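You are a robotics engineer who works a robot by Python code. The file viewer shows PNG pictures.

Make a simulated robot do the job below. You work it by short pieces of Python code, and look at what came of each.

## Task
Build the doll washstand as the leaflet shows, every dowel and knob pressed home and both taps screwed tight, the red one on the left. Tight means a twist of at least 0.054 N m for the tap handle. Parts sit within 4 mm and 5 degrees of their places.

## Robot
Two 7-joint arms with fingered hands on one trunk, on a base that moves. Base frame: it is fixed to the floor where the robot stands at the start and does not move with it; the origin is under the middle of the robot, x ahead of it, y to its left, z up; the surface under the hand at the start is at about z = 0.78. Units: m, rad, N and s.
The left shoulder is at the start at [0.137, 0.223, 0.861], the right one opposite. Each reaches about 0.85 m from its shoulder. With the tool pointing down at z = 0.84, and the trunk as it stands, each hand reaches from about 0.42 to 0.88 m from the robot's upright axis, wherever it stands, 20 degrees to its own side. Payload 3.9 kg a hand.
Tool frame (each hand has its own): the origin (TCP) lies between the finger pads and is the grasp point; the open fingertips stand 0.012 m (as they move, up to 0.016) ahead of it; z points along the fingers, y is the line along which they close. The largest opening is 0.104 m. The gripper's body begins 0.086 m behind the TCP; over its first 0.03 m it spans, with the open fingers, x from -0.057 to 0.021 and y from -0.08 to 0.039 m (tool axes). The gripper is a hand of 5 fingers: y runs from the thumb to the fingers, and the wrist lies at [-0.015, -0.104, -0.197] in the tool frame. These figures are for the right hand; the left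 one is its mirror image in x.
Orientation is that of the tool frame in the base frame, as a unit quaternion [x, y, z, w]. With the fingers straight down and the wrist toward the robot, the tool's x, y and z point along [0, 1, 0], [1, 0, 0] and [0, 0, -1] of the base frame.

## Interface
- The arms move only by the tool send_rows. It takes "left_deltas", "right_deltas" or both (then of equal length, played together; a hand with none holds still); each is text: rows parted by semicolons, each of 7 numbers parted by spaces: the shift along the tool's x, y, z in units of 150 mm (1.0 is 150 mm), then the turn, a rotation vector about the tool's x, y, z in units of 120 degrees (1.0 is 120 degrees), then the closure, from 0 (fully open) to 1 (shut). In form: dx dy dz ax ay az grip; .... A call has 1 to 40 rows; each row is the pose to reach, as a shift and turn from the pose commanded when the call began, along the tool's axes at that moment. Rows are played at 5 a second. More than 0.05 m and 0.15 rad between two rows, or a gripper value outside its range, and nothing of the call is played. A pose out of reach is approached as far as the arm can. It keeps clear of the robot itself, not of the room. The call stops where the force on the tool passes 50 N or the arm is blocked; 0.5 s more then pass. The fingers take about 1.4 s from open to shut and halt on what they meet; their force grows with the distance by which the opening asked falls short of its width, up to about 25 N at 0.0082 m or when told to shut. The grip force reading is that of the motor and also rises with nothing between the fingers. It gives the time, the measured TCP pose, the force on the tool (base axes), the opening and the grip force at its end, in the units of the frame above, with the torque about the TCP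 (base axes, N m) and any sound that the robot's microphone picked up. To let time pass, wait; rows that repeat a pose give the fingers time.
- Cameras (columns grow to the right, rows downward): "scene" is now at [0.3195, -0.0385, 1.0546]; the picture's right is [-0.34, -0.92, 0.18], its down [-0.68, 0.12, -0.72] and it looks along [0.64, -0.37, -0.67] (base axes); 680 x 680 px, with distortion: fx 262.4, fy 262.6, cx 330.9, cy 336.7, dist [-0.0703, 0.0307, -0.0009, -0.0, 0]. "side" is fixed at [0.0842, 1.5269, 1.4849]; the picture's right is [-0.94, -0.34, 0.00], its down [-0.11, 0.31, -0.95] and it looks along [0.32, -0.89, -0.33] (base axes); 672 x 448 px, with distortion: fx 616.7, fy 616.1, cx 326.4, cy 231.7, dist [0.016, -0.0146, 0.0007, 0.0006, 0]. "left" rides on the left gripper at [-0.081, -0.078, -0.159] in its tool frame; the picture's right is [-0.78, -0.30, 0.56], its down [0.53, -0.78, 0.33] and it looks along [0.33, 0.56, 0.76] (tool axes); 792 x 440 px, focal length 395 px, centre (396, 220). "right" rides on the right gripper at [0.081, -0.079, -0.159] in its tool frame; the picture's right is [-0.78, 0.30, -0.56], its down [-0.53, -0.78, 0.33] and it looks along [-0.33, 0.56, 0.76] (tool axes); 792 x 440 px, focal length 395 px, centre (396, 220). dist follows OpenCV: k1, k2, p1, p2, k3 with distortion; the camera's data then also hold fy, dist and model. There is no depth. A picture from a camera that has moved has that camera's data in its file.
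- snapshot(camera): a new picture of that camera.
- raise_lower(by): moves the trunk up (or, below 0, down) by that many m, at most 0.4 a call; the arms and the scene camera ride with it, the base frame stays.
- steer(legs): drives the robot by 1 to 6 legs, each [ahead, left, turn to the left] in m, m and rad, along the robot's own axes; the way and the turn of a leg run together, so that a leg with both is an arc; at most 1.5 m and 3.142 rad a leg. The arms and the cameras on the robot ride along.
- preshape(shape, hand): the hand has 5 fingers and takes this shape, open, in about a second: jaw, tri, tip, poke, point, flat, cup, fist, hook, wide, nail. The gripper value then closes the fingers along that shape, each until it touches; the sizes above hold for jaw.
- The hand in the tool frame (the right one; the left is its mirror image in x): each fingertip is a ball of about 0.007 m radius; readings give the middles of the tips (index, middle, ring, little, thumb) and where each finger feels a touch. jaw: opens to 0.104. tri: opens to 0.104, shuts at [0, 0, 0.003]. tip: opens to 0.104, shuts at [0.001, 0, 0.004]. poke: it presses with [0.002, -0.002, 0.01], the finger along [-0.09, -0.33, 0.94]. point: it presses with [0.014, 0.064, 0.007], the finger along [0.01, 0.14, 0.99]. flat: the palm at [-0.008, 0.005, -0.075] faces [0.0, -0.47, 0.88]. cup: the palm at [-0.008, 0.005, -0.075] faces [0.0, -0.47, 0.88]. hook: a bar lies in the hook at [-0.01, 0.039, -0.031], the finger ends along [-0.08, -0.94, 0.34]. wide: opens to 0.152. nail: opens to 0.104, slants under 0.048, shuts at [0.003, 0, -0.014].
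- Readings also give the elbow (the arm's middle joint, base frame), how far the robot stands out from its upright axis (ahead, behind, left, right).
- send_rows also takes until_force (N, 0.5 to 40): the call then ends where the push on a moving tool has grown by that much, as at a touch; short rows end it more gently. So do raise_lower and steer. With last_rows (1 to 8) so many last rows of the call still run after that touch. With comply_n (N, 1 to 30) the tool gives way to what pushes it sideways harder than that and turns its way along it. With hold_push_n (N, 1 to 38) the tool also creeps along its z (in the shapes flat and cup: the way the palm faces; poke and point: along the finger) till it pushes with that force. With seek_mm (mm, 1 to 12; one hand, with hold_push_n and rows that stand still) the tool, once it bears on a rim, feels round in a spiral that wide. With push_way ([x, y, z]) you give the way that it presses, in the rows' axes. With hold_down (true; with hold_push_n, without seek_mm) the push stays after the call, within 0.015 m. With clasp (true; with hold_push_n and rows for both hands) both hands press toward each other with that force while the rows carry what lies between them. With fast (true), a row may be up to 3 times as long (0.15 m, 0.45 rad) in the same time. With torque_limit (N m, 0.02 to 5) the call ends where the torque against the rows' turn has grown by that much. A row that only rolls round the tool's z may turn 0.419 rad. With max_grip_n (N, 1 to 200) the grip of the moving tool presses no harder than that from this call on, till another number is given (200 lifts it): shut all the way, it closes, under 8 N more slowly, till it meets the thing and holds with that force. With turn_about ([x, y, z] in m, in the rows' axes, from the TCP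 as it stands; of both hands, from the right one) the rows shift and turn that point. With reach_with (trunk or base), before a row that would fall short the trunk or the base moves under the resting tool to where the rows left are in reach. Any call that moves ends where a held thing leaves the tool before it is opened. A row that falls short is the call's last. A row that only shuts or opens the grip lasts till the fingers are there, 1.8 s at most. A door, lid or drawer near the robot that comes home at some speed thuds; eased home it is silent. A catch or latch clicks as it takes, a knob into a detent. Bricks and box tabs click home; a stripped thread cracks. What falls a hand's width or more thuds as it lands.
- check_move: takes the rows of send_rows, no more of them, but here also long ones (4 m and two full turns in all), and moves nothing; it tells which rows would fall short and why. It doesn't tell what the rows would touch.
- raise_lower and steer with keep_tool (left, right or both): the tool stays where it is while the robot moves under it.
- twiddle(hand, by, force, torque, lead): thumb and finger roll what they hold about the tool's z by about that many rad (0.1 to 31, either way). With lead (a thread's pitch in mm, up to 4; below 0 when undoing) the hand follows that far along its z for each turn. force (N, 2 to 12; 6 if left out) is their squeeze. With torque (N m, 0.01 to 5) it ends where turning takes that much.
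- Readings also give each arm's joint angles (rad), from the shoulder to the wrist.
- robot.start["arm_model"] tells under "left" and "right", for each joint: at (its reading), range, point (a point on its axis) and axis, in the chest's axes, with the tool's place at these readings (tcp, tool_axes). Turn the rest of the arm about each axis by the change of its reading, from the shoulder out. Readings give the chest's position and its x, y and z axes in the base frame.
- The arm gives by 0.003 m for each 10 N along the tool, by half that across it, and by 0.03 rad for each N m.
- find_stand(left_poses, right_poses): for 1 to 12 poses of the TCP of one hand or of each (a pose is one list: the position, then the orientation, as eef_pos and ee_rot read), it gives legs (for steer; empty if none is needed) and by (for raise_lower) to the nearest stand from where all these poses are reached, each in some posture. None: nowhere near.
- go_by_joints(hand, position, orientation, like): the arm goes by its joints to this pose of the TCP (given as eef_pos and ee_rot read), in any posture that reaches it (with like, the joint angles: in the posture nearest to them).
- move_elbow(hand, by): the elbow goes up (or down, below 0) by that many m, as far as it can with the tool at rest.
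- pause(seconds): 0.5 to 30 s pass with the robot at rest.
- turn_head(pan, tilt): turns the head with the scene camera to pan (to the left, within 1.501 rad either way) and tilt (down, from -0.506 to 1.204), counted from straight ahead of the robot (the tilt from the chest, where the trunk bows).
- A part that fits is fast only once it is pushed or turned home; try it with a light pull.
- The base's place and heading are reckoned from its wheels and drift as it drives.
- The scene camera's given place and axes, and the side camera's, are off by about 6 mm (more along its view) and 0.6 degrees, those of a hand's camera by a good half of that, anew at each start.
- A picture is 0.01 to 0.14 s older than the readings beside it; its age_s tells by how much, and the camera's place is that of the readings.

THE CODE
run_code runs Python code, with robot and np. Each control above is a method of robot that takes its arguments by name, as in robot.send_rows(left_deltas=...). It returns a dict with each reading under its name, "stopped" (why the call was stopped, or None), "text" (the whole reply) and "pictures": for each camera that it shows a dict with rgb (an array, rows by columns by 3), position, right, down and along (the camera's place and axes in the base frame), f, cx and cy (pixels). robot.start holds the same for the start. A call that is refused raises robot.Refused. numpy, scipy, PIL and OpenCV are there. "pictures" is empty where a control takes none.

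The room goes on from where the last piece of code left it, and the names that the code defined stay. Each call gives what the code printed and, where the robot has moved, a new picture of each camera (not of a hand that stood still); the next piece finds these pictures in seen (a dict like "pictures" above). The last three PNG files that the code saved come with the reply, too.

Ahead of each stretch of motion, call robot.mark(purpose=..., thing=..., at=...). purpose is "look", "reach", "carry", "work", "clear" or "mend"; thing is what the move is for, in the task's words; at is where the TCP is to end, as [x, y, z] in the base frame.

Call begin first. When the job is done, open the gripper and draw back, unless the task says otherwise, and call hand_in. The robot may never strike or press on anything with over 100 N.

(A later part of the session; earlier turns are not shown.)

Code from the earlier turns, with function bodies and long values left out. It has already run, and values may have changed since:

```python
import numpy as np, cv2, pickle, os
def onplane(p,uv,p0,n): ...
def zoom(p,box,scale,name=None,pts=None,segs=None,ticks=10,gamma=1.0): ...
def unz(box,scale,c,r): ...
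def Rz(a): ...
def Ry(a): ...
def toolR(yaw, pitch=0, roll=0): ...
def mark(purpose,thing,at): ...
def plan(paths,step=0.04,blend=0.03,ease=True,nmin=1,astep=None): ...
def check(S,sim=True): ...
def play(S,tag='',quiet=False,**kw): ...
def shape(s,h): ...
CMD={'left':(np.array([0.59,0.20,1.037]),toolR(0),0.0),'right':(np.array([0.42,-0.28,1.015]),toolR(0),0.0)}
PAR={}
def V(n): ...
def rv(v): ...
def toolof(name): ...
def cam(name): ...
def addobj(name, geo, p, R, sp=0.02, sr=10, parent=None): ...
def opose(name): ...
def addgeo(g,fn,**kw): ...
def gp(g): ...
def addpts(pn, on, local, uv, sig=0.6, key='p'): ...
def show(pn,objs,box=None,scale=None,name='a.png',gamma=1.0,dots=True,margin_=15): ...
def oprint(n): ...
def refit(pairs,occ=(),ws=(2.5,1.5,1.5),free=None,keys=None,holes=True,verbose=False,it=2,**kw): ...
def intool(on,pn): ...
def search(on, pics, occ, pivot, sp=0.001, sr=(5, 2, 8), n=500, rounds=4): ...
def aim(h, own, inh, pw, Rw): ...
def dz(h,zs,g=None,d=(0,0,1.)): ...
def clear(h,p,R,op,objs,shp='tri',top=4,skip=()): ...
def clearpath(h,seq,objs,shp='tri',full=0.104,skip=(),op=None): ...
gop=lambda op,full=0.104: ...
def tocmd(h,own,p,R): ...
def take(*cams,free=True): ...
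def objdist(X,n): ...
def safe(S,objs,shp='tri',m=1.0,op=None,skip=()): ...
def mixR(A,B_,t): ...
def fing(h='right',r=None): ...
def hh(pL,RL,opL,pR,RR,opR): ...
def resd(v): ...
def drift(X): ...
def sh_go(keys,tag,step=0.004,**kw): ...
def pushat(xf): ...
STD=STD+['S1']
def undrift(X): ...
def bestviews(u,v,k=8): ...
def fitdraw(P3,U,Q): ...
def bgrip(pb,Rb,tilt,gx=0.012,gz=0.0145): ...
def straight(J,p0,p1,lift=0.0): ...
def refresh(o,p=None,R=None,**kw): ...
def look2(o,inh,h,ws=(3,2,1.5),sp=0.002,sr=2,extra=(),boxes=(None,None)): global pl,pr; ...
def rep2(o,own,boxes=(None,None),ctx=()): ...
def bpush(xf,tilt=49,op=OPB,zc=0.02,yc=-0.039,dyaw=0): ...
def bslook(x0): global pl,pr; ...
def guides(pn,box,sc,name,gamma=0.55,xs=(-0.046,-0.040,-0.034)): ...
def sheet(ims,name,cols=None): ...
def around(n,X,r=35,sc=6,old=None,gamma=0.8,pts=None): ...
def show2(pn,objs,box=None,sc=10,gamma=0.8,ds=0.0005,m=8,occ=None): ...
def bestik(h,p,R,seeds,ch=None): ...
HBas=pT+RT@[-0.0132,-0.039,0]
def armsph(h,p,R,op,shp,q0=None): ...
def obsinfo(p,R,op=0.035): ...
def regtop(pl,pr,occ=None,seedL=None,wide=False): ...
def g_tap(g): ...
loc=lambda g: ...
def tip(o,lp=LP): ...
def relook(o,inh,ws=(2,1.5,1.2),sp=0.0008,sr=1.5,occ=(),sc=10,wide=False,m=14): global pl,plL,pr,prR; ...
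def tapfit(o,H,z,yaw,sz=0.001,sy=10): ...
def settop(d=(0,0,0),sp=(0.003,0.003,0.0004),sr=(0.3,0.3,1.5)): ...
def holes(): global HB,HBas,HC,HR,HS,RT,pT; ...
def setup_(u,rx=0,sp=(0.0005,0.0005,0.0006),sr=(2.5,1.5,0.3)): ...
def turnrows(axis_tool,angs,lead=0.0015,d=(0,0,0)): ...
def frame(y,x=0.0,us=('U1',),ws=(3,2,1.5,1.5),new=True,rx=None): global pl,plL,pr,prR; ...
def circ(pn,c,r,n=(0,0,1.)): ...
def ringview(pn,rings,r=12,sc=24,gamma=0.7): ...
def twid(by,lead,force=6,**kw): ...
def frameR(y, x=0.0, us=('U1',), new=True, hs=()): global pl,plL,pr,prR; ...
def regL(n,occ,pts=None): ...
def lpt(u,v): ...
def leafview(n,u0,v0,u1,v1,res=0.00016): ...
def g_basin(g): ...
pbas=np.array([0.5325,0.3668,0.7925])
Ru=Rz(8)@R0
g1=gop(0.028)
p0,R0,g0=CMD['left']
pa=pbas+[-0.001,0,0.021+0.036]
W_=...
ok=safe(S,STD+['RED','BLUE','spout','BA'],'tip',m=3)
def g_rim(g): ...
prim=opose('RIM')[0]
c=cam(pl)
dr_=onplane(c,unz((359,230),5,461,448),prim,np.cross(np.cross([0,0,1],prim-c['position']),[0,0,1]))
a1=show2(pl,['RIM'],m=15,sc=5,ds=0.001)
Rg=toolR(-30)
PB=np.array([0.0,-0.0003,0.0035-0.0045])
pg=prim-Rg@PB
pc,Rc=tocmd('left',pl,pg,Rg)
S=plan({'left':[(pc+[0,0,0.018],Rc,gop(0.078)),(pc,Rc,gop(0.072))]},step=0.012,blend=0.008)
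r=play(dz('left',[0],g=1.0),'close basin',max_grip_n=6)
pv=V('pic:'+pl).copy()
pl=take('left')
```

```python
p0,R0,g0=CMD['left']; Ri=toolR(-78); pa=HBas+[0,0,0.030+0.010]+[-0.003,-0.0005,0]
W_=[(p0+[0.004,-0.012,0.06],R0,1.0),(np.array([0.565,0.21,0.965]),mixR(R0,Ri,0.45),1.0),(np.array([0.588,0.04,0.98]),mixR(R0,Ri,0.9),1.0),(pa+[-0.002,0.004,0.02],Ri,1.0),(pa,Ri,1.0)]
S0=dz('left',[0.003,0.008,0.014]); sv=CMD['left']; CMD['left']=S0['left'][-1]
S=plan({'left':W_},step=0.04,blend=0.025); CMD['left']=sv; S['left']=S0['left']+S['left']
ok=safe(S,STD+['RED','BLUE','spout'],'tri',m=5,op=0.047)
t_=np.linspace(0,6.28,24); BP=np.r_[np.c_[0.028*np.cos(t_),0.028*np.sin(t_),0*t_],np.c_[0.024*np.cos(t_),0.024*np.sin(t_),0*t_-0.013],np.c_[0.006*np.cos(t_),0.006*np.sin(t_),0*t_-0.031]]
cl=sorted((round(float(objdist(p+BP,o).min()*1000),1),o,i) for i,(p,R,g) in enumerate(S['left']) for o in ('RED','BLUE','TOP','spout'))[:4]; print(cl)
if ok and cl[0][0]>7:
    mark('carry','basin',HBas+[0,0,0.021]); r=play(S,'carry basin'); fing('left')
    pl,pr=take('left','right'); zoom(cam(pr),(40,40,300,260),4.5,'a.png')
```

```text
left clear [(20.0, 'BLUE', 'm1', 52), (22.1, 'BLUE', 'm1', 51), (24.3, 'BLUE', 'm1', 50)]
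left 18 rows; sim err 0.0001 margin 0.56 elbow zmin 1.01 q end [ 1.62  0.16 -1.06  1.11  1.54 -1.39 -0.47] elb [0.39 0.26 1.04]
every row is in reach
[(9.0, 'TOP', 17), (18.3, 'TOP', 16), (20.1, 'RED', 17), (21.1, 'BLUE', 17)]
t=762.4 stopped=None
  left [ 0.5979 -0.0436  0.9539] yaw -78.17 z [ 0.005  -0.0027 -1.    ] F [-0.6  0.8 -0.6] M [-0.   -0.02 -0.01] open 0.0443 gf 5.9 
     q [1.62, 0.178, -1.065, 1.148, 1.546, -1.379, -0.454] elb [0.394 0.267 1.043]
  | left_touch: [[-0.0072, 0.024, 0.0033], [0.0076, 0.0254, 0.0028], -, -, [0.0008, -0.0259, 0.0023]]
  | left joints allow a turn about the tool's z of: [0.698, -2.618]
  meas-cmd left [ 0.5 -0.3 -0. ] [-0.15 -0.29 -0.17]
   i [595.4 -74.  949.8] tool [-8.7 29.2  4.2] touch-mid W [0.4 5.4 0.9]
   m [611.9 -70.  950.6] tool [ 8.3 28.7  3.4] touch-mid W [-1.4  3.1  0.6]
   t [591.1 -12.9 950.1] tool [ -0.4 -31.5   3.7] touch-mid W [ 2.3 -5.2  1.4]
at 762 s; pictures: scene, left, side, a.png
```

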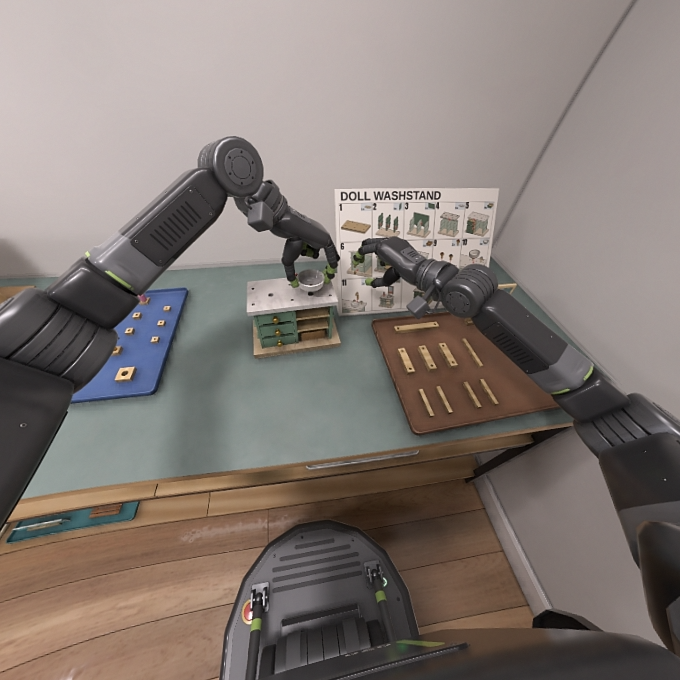

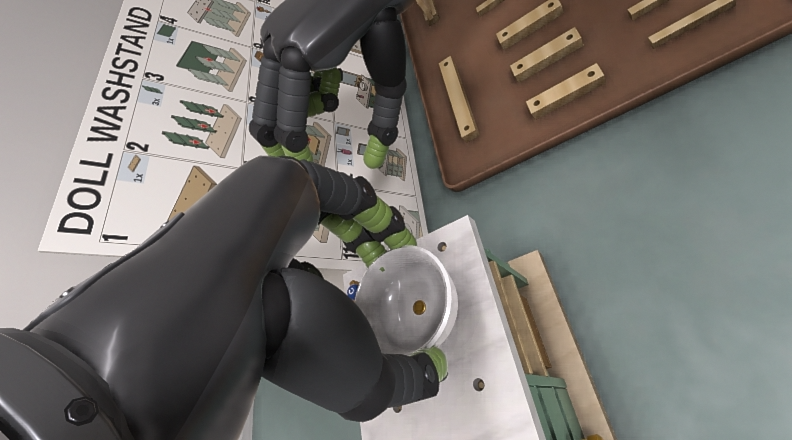

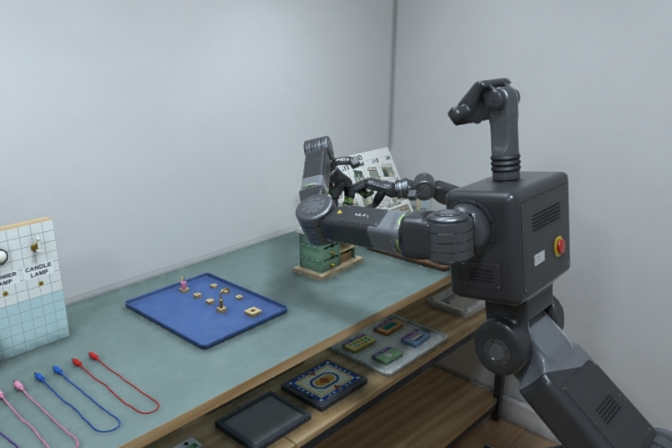

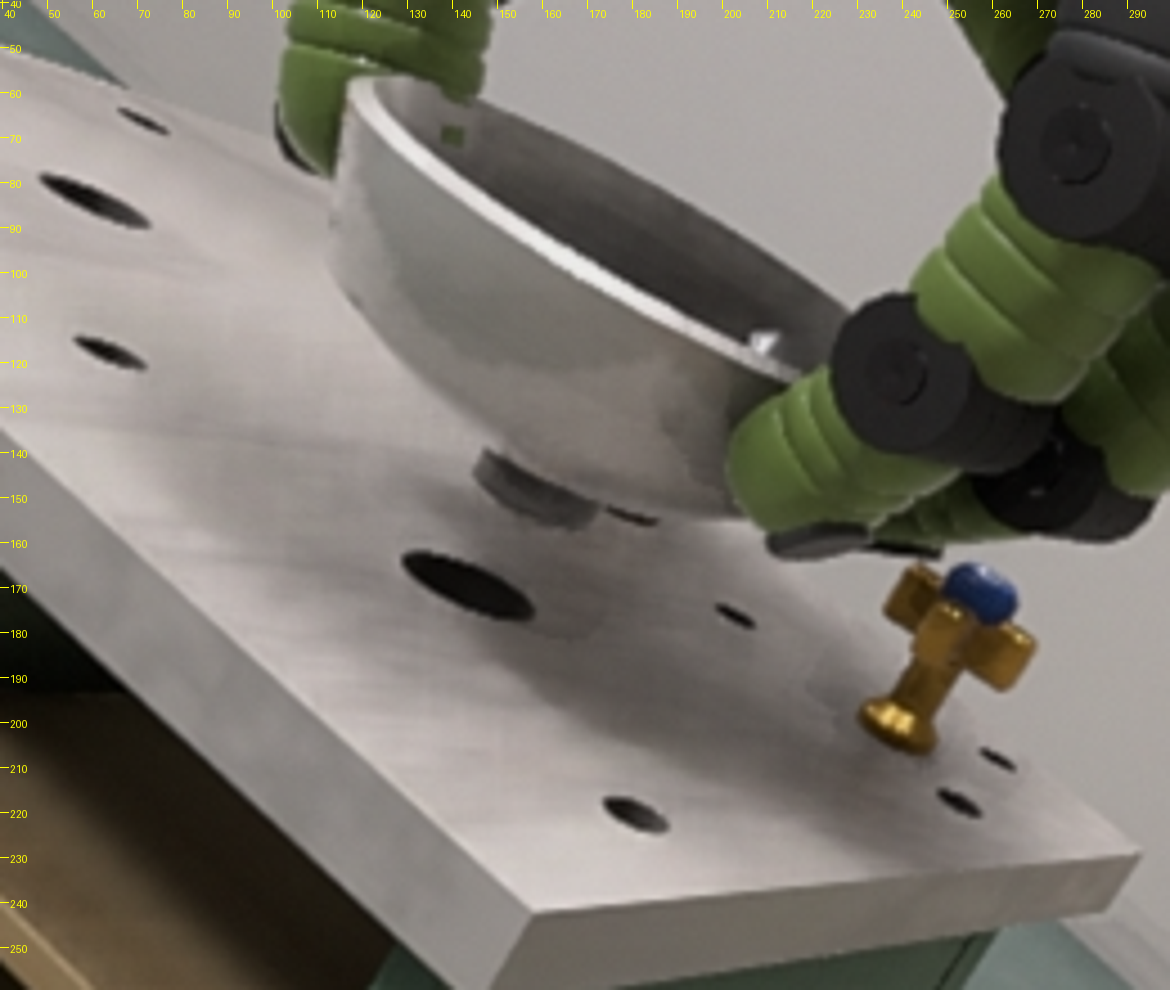

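```python
def g_basin(g): return dict(lathe=[[(g['rp'],-g['lp']),(g['rp'],0),(g['r0'],0),(g['r1'],g['z1']),(g['r2'],g['z2']),(g['R'],g['H']-0.0008),(g['R']-0.0003,g['H'])]],noring=(1,4,5))
addgeo('basin',g_basin,rp=(5.6,0.5),lp=(7,1),r0=(14,2),r1=(21,2),z1=(4,0.01),r2=(25.5,1),z2=(10,0.01),R=(28.2,0.3),H=(22,0.01))
inB=(np.array([0.0004,0.0003,0.0208]),toolR(-30).T)
plL=np.array([0.0025,0.001,0.0003,-0.001,-0.001,0]); PAR['pic:'+pl]['v'][:]=plL; tp,tR=toolof(pl); refresh('BA',tp+tR@inB[0],tR@inB[1],sp=0.0012,sr=[1.5,1.5,0.01])
frameR(-0.0005,0,new=False,hs=['BA','RED','BLUE']); regL(pl,STD+['BA']); plL=V('pic:'+pl).copy()
tp,tR=toolof(pl); refresh('BA',tp+tR@inB[0],tR@inB[1],sp=0.0012,sr=[1.5,1.5,0.01])
refit([(n,'BA') for n in (pl,pr)],occ=['BA','TOP'],ws=(4,3,2,1.5),free=['obj:BA','geo:basin'],spacing=2,verbose=True); oprint('BA'); print(gp('basin'),intool('BA',pl)[0]*1000)
sheet([show2(n,['BA'],m=12,sc=5.5,ds=0.001,occ=['BA','TOP']) for n in (pl,pr)],'a.png'); show(pl,STD+['BA'],name='b.png',box=(330,200,640,440))
print('hole-tip',(HBas-tip('BA',V('geo:basin')[1]))*1000)
```

```text
TOP [ -0.09   0.32 120.23] [-0.18  0.1  -0.01]
U1 [  0.31 -78.01   0.07] [-0.43  0.21 -0.  ]
[array([ 2.22,  0.16,  0.51, -0.04, -0.15, -0.02]), array([ 1.18,  0.04, -0.25, -0.11, -0.16,  0.03])] [('L293', 'e', 162, 0.06), ('L293', 'h', 4, 0.68), ('R294', 'e', 211, 0.43), ('R294', 'h', 14, 0.59)]
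L293 [ 2.17  0.18  0.64 -0.02 -0.16 -0.02] [('e', 161, 0.06), ('h', 4, 0.68)]
('L293', 'BA', 'e') 58 med 0.18 px, >1px: 1
('R294', 'BA', 'e') 190 med 0.17 px, >1px: 17
BA [600.4 -43.2 933.3] rpy [  1.25  -0.58 -48.17] sd [0.08 0.08 0.04] [0.1  0.11 0.01]
{'rp': 5.55, 'lp': 7.45, 'r0': 14.28, 'r1': 20.52, 'z1': 4.0, 'r2': 24.2, 'z2': 10.0, 'R': 27.82, 'H': 22.0} [ 0.5148  0.2267 20.7947]
b.png box (330, 200, 640, 440) scale 4.167
hole-tip [ -0.0869   1.5251 -11.9206]
at 762 s; pictures: a.png, b.png
```

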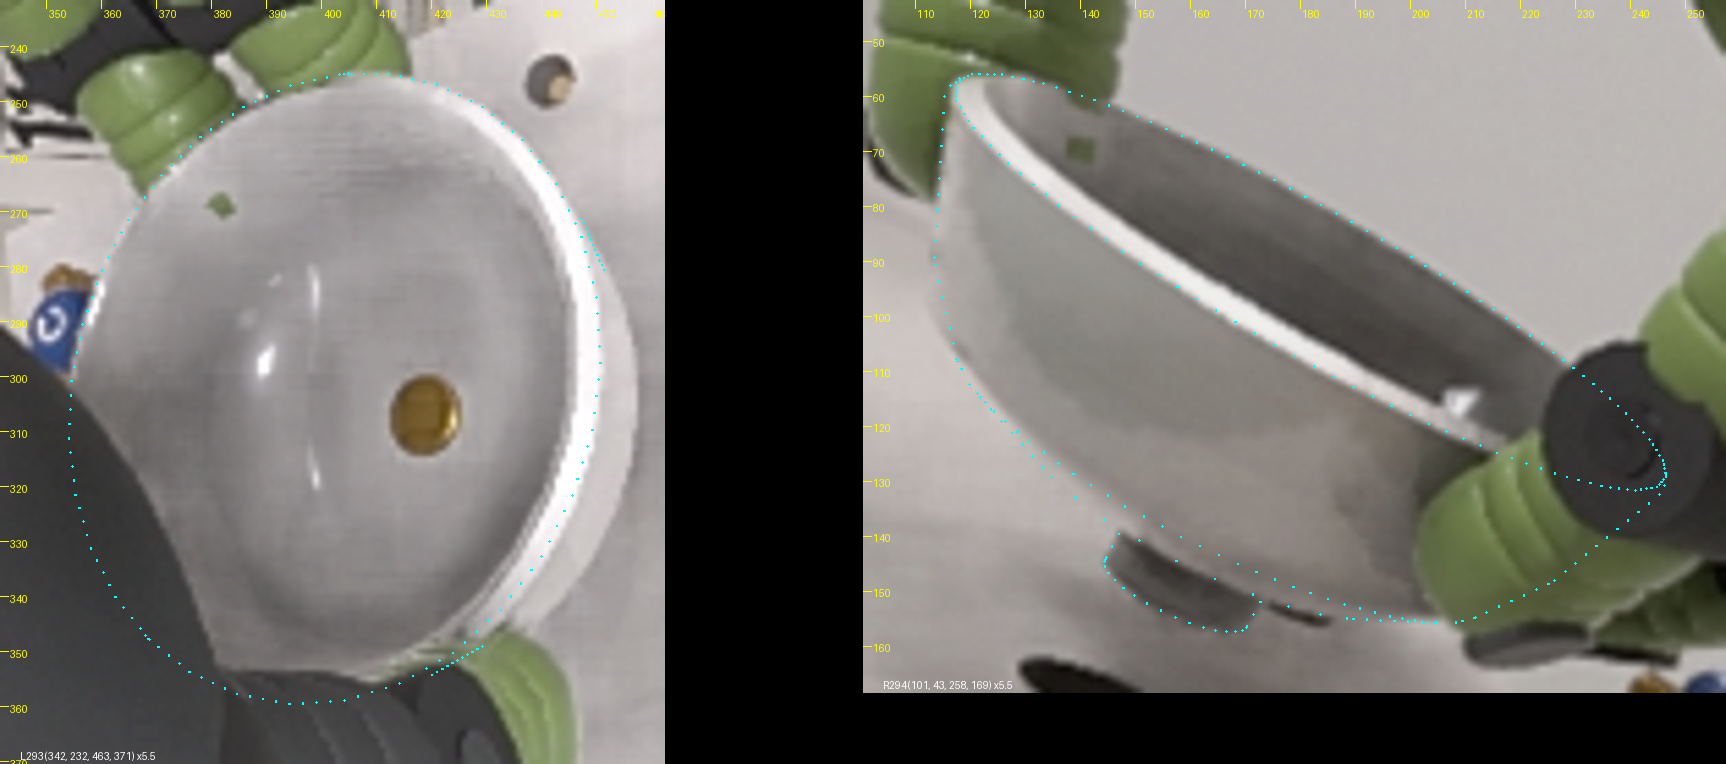

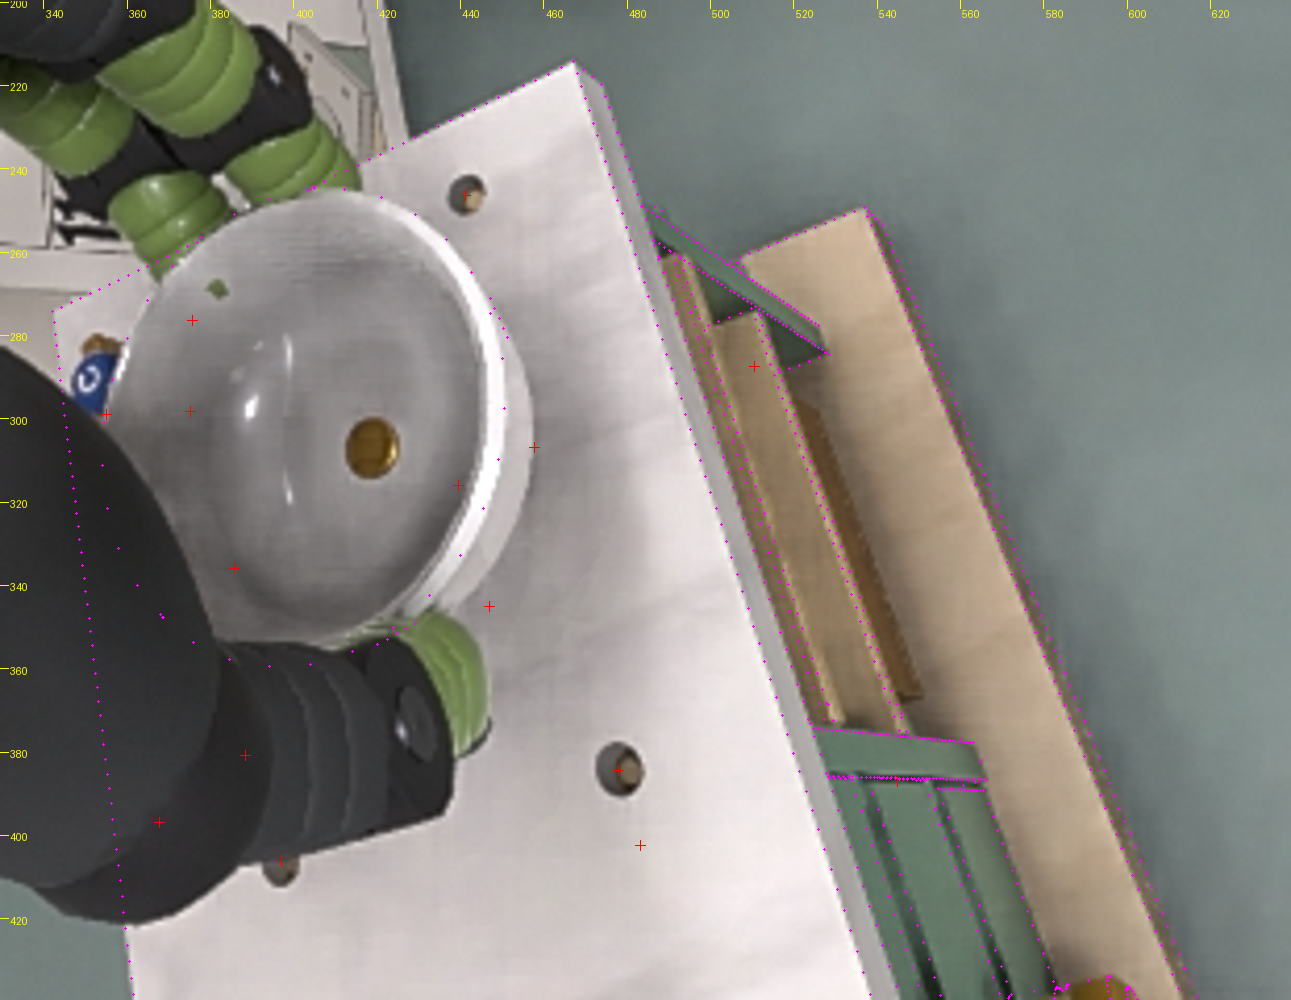

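```python
PAR['geo:basin']['m']=V('geo:basin').copy(); LB=V('geo:basin')[1]
def level(R,n=np.array([0,0,1.])):
    a=np.cross(R[:,2],n); return rv(a)@R
def look3(o,inh,y=0.0,hs=('RED','BLUE'),sp=0.0008,sr=(1,1,0.01),ws=(2.5,1.5,1.5),sc=5.5,m=12,spacing=2,us=('U1',)):
    global pl,pr,plL
    pl,pr=take('left','right'); PAR['pic:'+pl]['v'][:]=plL
    if inh is not None: tp,tR=toolof(pl); refresh(o,tp+tR@inh[0],tR@inh[1],sp=sp,sr=sr)
    frameR(y,0,new=False,hs=[o]+list(hs),us=us)
    if inh is not None: tp,tR=toolof(pl); refresh(o,tp+tR@inh[0],tR@inh[1],sp=sp,sr=sr)
    refit([(n,o) for n in (pl,pr)],occ=[o,'TOP']+list(hs),ws=ws,free=['obj:'+o],spacing=spacing); oprint(o)
    sheet([show2(n,[o],m=m,sc=sc,ds=0.004/sc,occ=[o,'TOP']+list(hs)) for n in (pl,pr)],'a.png'); i_=intool(o,pl); print('in tool',i_[0]*1000); return i_
inB=intool('BA',pl); pc,Rc=aim('left',pl,inB,HBas+[0,0,LB+0.002],level(opose('BA')[1])); p0,R0,g0=CMD['left']; print((pc-p0)*1000)
r=play({'left':[(p0+(pc-p0)*[0.8,0.8,0.45],mixR(R0,Rc,0.7),1.0),(p0+(pc-p0)*[1,1,0.85],Rc,1.0),(pc,Rc,1.0)]},'over basin hole')
inB=look3('BA',inB,0.0003); print('hole-tip',(HBas-tip('BA',LB))*1000)
```

```text
[ 0.5621  1.7205 -9.9101]
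t=763.5 stopped=None
  left [ 0.5975 -0.0426  0.9429] yaw -78.05 z [-0.0205 -0.0082 -0.9998] F [-0.1 -0.4 -0.2] M [-0.01 -0.01  0.  ] open 0.0443 gf 6.1 
     q [1.6, 0.176, -1.063, 1.133, 1.555, -1.382, -0.464] elb [0.393 0.269 1.036]
  | left_touch: [[-0.0069, 0.0241, 0.0025], [0.0074, 0.0258, 0.0029], -, -, [0.0007, -0.0258, 0.0014]]
  | left joints allow a turn about the tool's z of: [0.698, -2.618]
  meas-cmd left [-0.4 -1.  -1.1] [-0.08 -0.14 -0.05]
TOP [ -0.22   0.34 120.25] [-0.19  0.1   0.  ]
U1 [  0.27 -78.02   0.09] [-0.45  0.21 -0.03]
[array([ 1.65,  0.6 ,  0.41,  0.06, -0.16, -0.06]), array([ 0.95,  0.06, -0.11, -0.12, -0.21, -0.01])] [('L295', 'e', 168, 0.05), ('L295', 'h', 4, 0.39), ('R296', 'e', 200, 0.42), ('R296', 'h', 8, 0.44)]
BA [599.6 -41.2 923.1] rpy [ -0.01  -0.28 -48.12] sd [0.06 0.06 0.03] [0.09 0.08 0.01]
in tool [ 0.5962  0.2249 20.7476]
hole-tip [ 0.6854 -0.3525 -1.751 ]
at 763 s; pictures: scene, left, side, a.png
```

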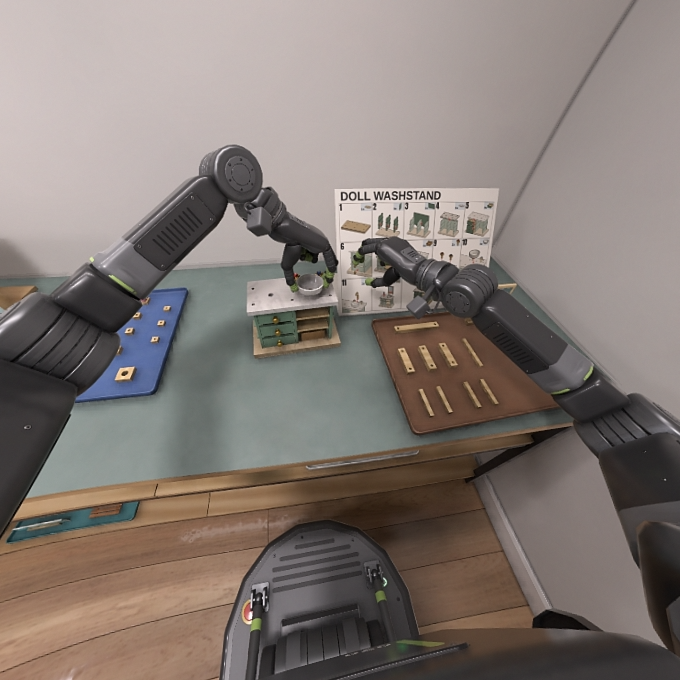

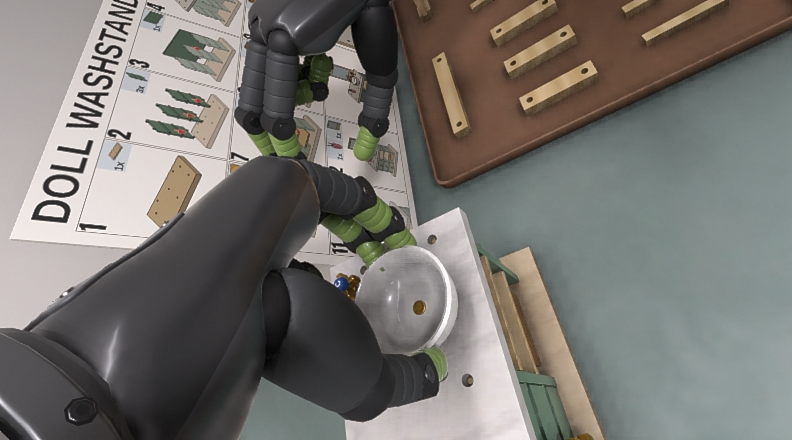

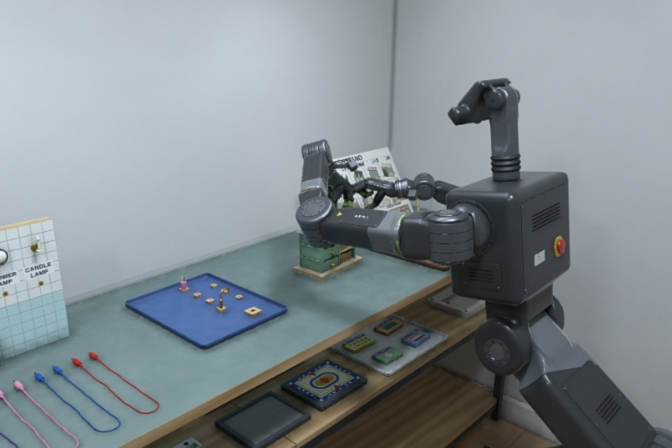

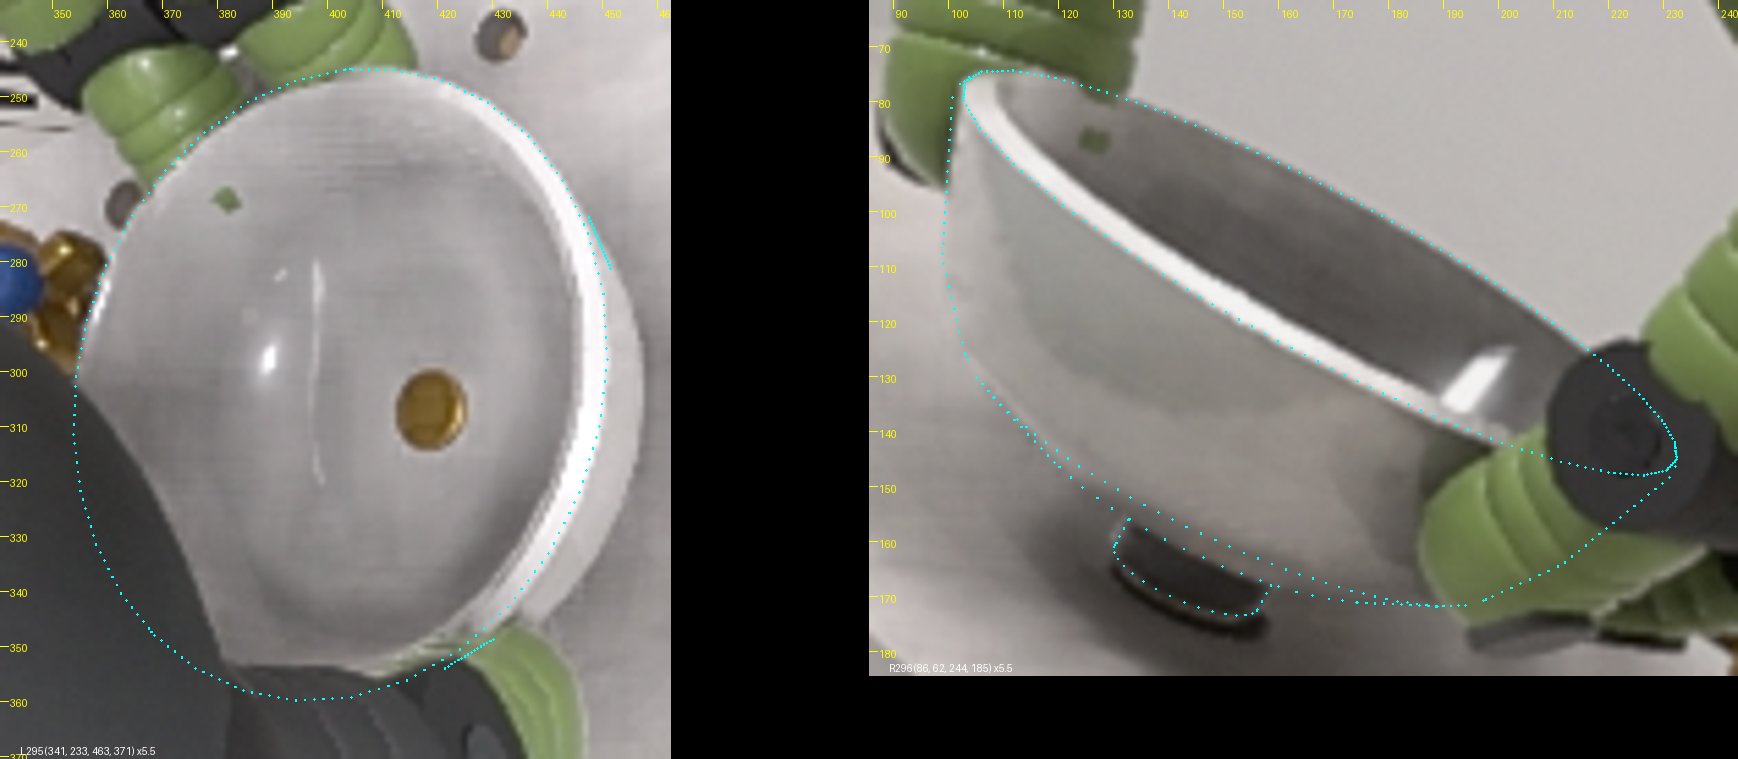

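```python
d=HBas-tip('BA',LB); p0,R0,g0=CMD['left']; dd=np.array([d[0],d[1],0])
seq=[(p0+dd+[0,0,-0.0006],R0,1.0)]+[(p0+dd+[0,0,z],R0,1.0) for z in (-0.002,-0.004,-0.0065,-0.009,-0.011,-0.013)]
r=play({'left':seq},'basin in',until_force=4); fing('left')
inB=look3('BA',inB,0.0003); print('base-hole',(opose('BA')[0]-HBas)*1000)
```

```text
t=765.4 stopped=None
  left [ 0.5968 -0.0423  0.9294] yaw -78.05 z [-0.0205 -0.0082 -0.9998] F [-0.1  1.4 -0.9] M [ 0.01 -0.01  0.  ] open 0.0415 gf 5.8 
     q [1.578, 0.178, -1.068, 1.134, 1.543, -1.365, -0.475] elb [0.393 0.27  1.029]
  | left_touch: [[-0.0052, 0.022, 0.0004], [0.0072, 0.0238, 0.0022], -, -, [0.0009, -0.0218, 0.0021]]
  | left joints allow a turn about the tool's z of: [0.698, -2.618]
  meas-cmd left [-1.9 -0.4 -1.6] [-0.08 -0.14 -0.05]
   i [594.3 -70.5 925.7] tool [-8.2 27.   4. ] touch-mid W [2.  5.5 3.5]
   m [610.3 -69.2 925. ] tool [ 7.8 29.1  4.3] touch-mid W [-1.6  5.1  2.1]
   t [591.6 -14.4 925.9] tool [  0.8 -28.4   3.4] touch-mid W [ 1.5 -6.4  1.3]
TOP [ -1.3    0.29 120.27] [-0.21  0.05 -0.  ]
U1 [ -0.04 -77.8   -0.28] [-0.52  0.13 -0.08]
[array([ 1.74,  0.28,  0.73,  0.08,  0.2 , -0.07]), array([ 0.13,  0.08, -0.16, -0.12, -0.29,  0.04])] [('L297', 'e', 166, 0.14), ('L297', 'h', 2, 0.2), ('R298', 'e', 196, 0.42), ('R298', 'h', 10, 0.81)]
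BA [599.3 -40.5 910.5] rpy [ -0.     0.95 -48.13] sd [0.15 0.21 0.08] [0.27 0.19 0.01]
in tool [ 0.2386 -1.1391 20.2765]
base-hole [ 0.0228  1.1447 -3.4449]
at 765 s; pictures: scene, left, side, a.png
```

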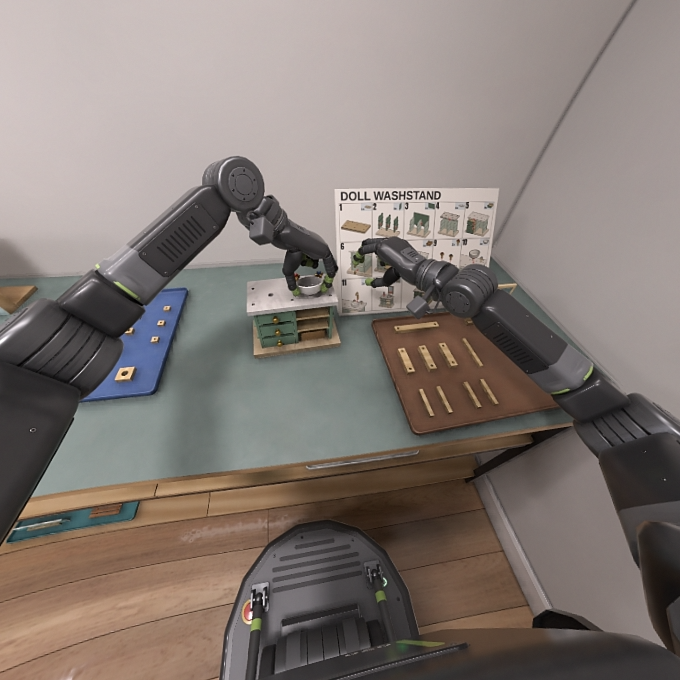

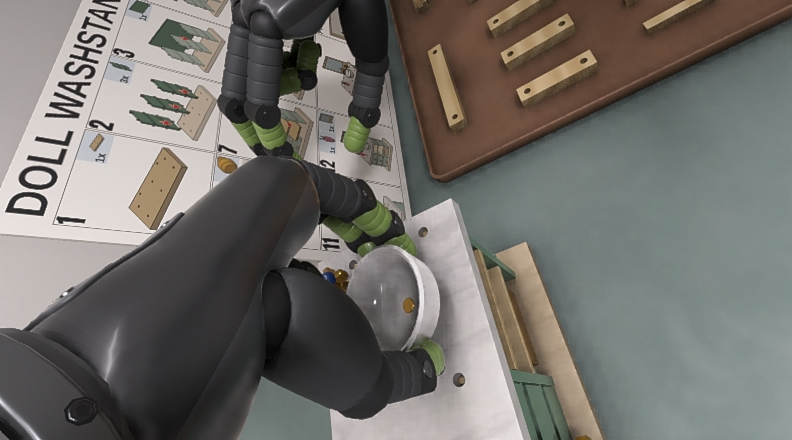

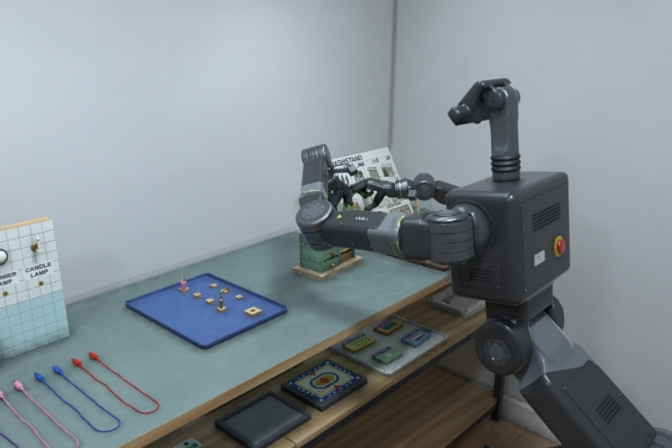

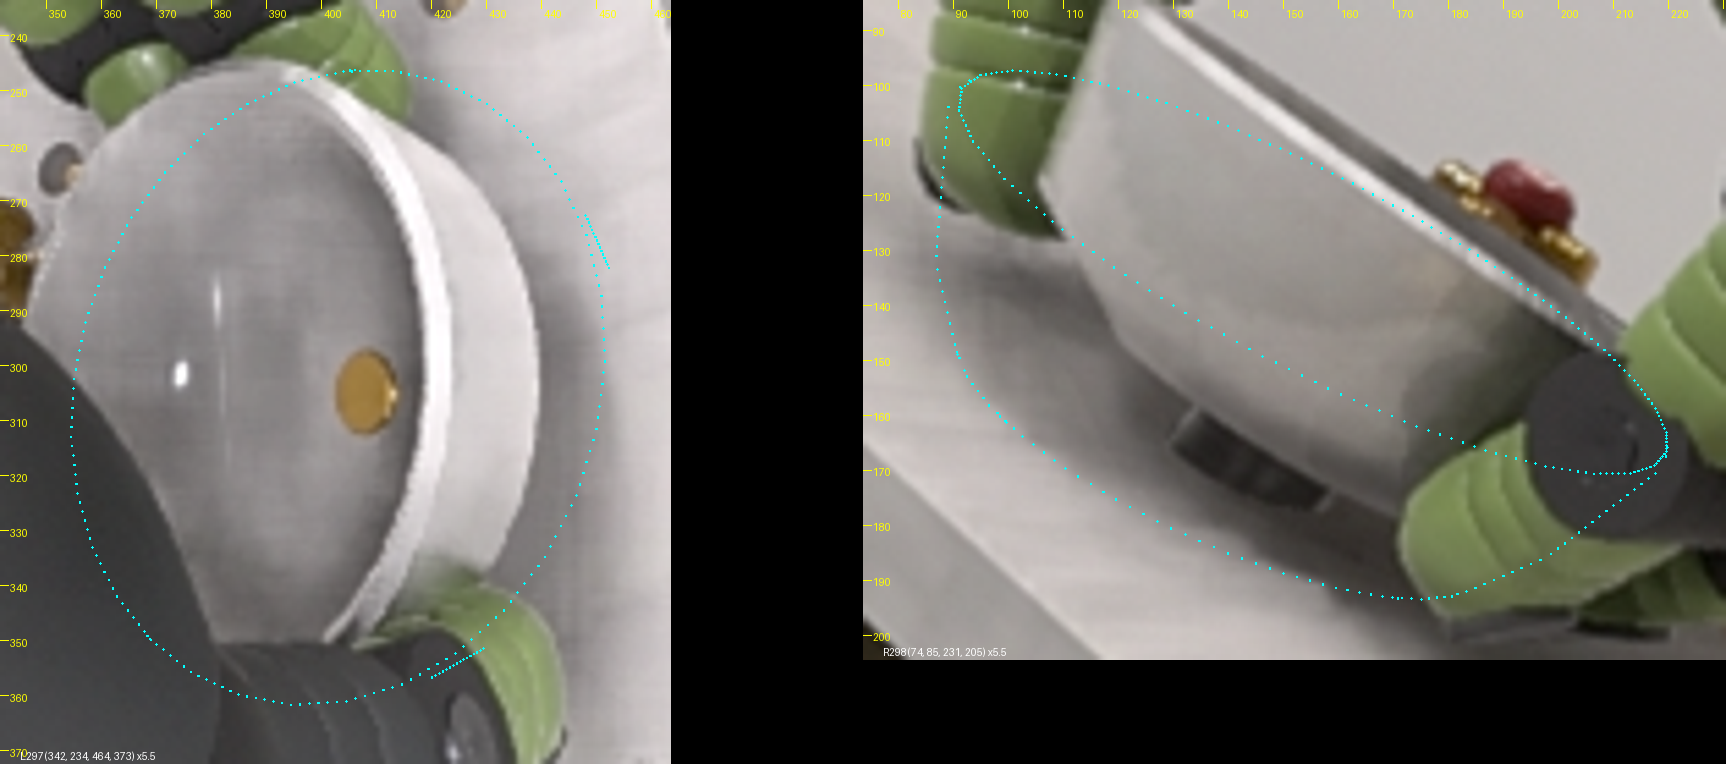

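```python
refresh('BA',HBas+[0.002,0,0.005],Ry(14),sp=0.003,sr=[6,6,0.01])
addpts(pl,'BA',[(0,0,0.0032)],[unz((342,234),5.5,367,392)],0.5)
best=search('BA',[pl,pr],['BA','TOP'],HBas+[0,0,0.01],sp=0.0015,sr=(3,3,0.001),n=250,rounds=3)
refit([(n,'BA') for n in (pl,pr)],occ=['BA','TOP'],ws=(3,2,1.5),free=['obj:BA'],spacing=2,verbose=True); oprint('BA'); print('base-hole',(opose('BA')[0]-HBas)*1000,'tip-hole',(tip('BA',LB)-HBas)*1000,opose('BA')[1][:,2],intool('BA',pl)[0]*1000)
sheet([show2(n,['BA'],m=12,sc=5.5,ds=0.001,occ=['BA','TOP']) for n in (pl,pr)],'a.png')
sheet([ringview(pr,[(HBas,0.006)],r=25,sc=16,gamma=0.5)],'b.png')
```

```text
('L297', 'BA', 'p') 2 med 1.36 px, >1px: 1
('L297', 'BA', 'e') 89 med 0.35 px, >1px: 16
('R298', 'BA', 'e') 128 med 0.53 px, >1px: 26
BA [599.9 -42.7 918. ] rpy [-4.66 15.18 -1.16] sd [0.07 0.07 0.04] [0.11 0.13 0.01]
base-hole [ 0.6382 -0.9783  4.0649] tip-hole [-1.3189 -1.5442 -3.1055] [0.2625 0.0759 0.9619] [ 0.206   1.0644 12.7647]
at 765 s; pictures: a.png, b.png
```

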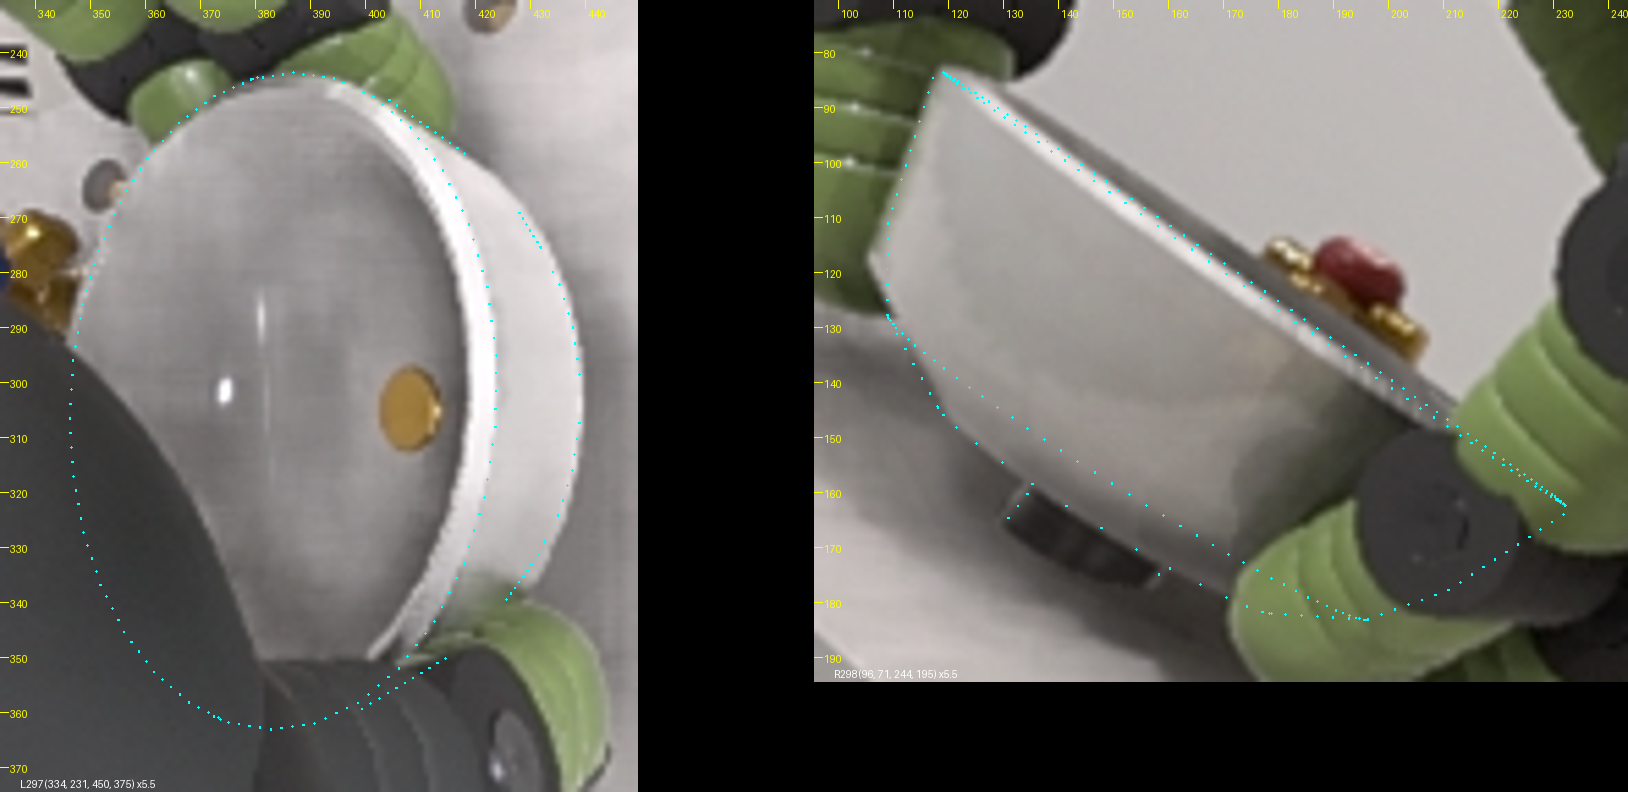

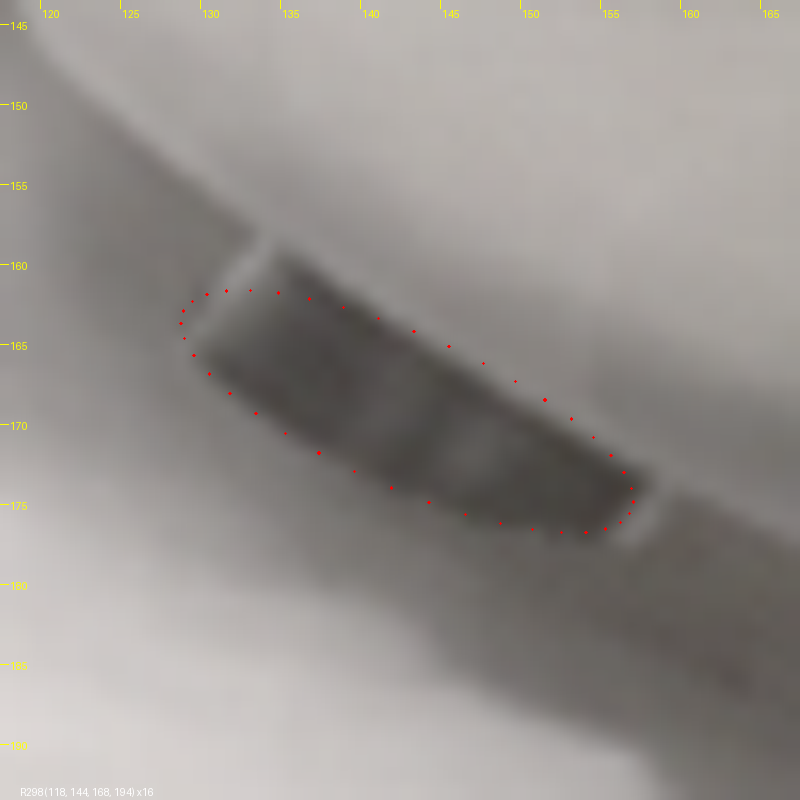

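```python
n_=opose('BA')[1][:,2]; a_=np.cross(n_,[0,0,1.]); a_=a_/np.linalg.norm(a_)*np.radians(15); a_[0]*=0.7
tp,tR=toolof(pl); p0,R0,g0=CMD['left']; piv=HBas+[0,0,-0.001]+(p0-tp)
seq=[(piv+rv(a_*t)@(p0-piv)+[0,0,0.0005*t],rv(a_*t)@R0,1.0) for t in (0.15,0.4,0.65,0.87,1.0)]
print([clear('left',p+(tp-p0),R,0.042,['TOP','RED','BLUE'],'tri',2) for p,R,g in seq[::2]],hh(*seq[-1][:2],0.07,*CMD['right'][:2],0.035))
if check({'left':seq}):
    mark('mend','basin',seq[-1][0]); inB=intool('BA',pl); r=play({'left':seq},'right basin',until_force=5); fing('left')
    inB=look3('BA',inB,0.0003,sp=0.0015,sr=(4,4,0.01),ws=(4,3,2,1.5)); print('base-hole',(opose('BA')[0]-HBas)*1000,opose('BA')[1][:,2])
```

```text
[[(5.6, 'TOP', 'i1'), (12.1, 'BLUE', 'm1')], [(4.8, 'TOP', 'i1'), (14.1, 'BLUE', 'm1')], [(4.1, 'TOP', 'i1'), (15.5, 'BLUE', 'm1')]] (np.float64(61.6), 'm2', 'i1')
left 5 rows; sim err 0.0002 margin 0.59 elbow zmin 1.02 q end [ 1.57  0.26 -1.13  1.4   1.35 -1.25 -0.38] elb [0.39 0.29 1.02]
every row is in reach
t=766.7 stopped=None
  left [ 0.5942 -0.044   0.932 ] yaw -78.14 z [ 0.227   0.0449 -0.9729] F [0.2 0.4 0. ] M [ 0.04 -0.03 -0.01] open 0.0383 gf 6.1 
     q [1.58, 0.265, -1.15, 1.414, 1.354, -1.237, -0.363] elb [0.39  0.297 1.026]
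  | left_touch: [[-0.0053, 0.0215, -0.0012], [0.0076, 0.0229, 0.0032], -, -, [0.0004, -0.0229, 0.0022]]
  | left joints allow a turn about the tool's z of: [1.222, -2.967]
  meas-cmd left [ 0.  -1.2  1. ] [ 0.1  -0.03 -0.09]
   i [592.1 -68.6 925.9] tool [-8.3 23.6  4.4] touch-mid W [1.2 2.4 6.1]
   m [608.5 -68.7 930.4] tool [ 8.3 27.1  3.7] touch-mid W [-1.6  3.9  0.3]
   t [589.9 -15.9 928.8] tool [  0.8 -28.4   3.4] touch-mid W [ 0.5 -5.5  1.1]
TOP [  0.01   0.23 120.27] [-0.18  0.08 -0.08]
U1 [  0.21 -78.     0.1 ] [-0.37  0.28 -0.04]
[array([ 2.  , -0.01,  0.48,  0.04,  0.02, -0.03]), array([ 1.04,  0.09, -0.13, -0.12, -0.15, -0.07])] [('L299', 'e', 165, 0.15), ('L299', 'h', 2, 0.11), ('R300', 'e', 189, 0.28), ('R300', 'h', 6, 0.28)]
BA [601.4 -43.9 919.2] rpy [ 0.43 -2.56 -0.79] sd [0.16 0.13 0.1 ] [0.24 0.21 0.01]
in tool [ 2.3795  1.8698 13.1886]
base-hole [ 0.9192 -2.2184  5.2553] [-0.0447 -0.007   0.999 ]
at 767 s; pictures: scene, left, side, a.png
```

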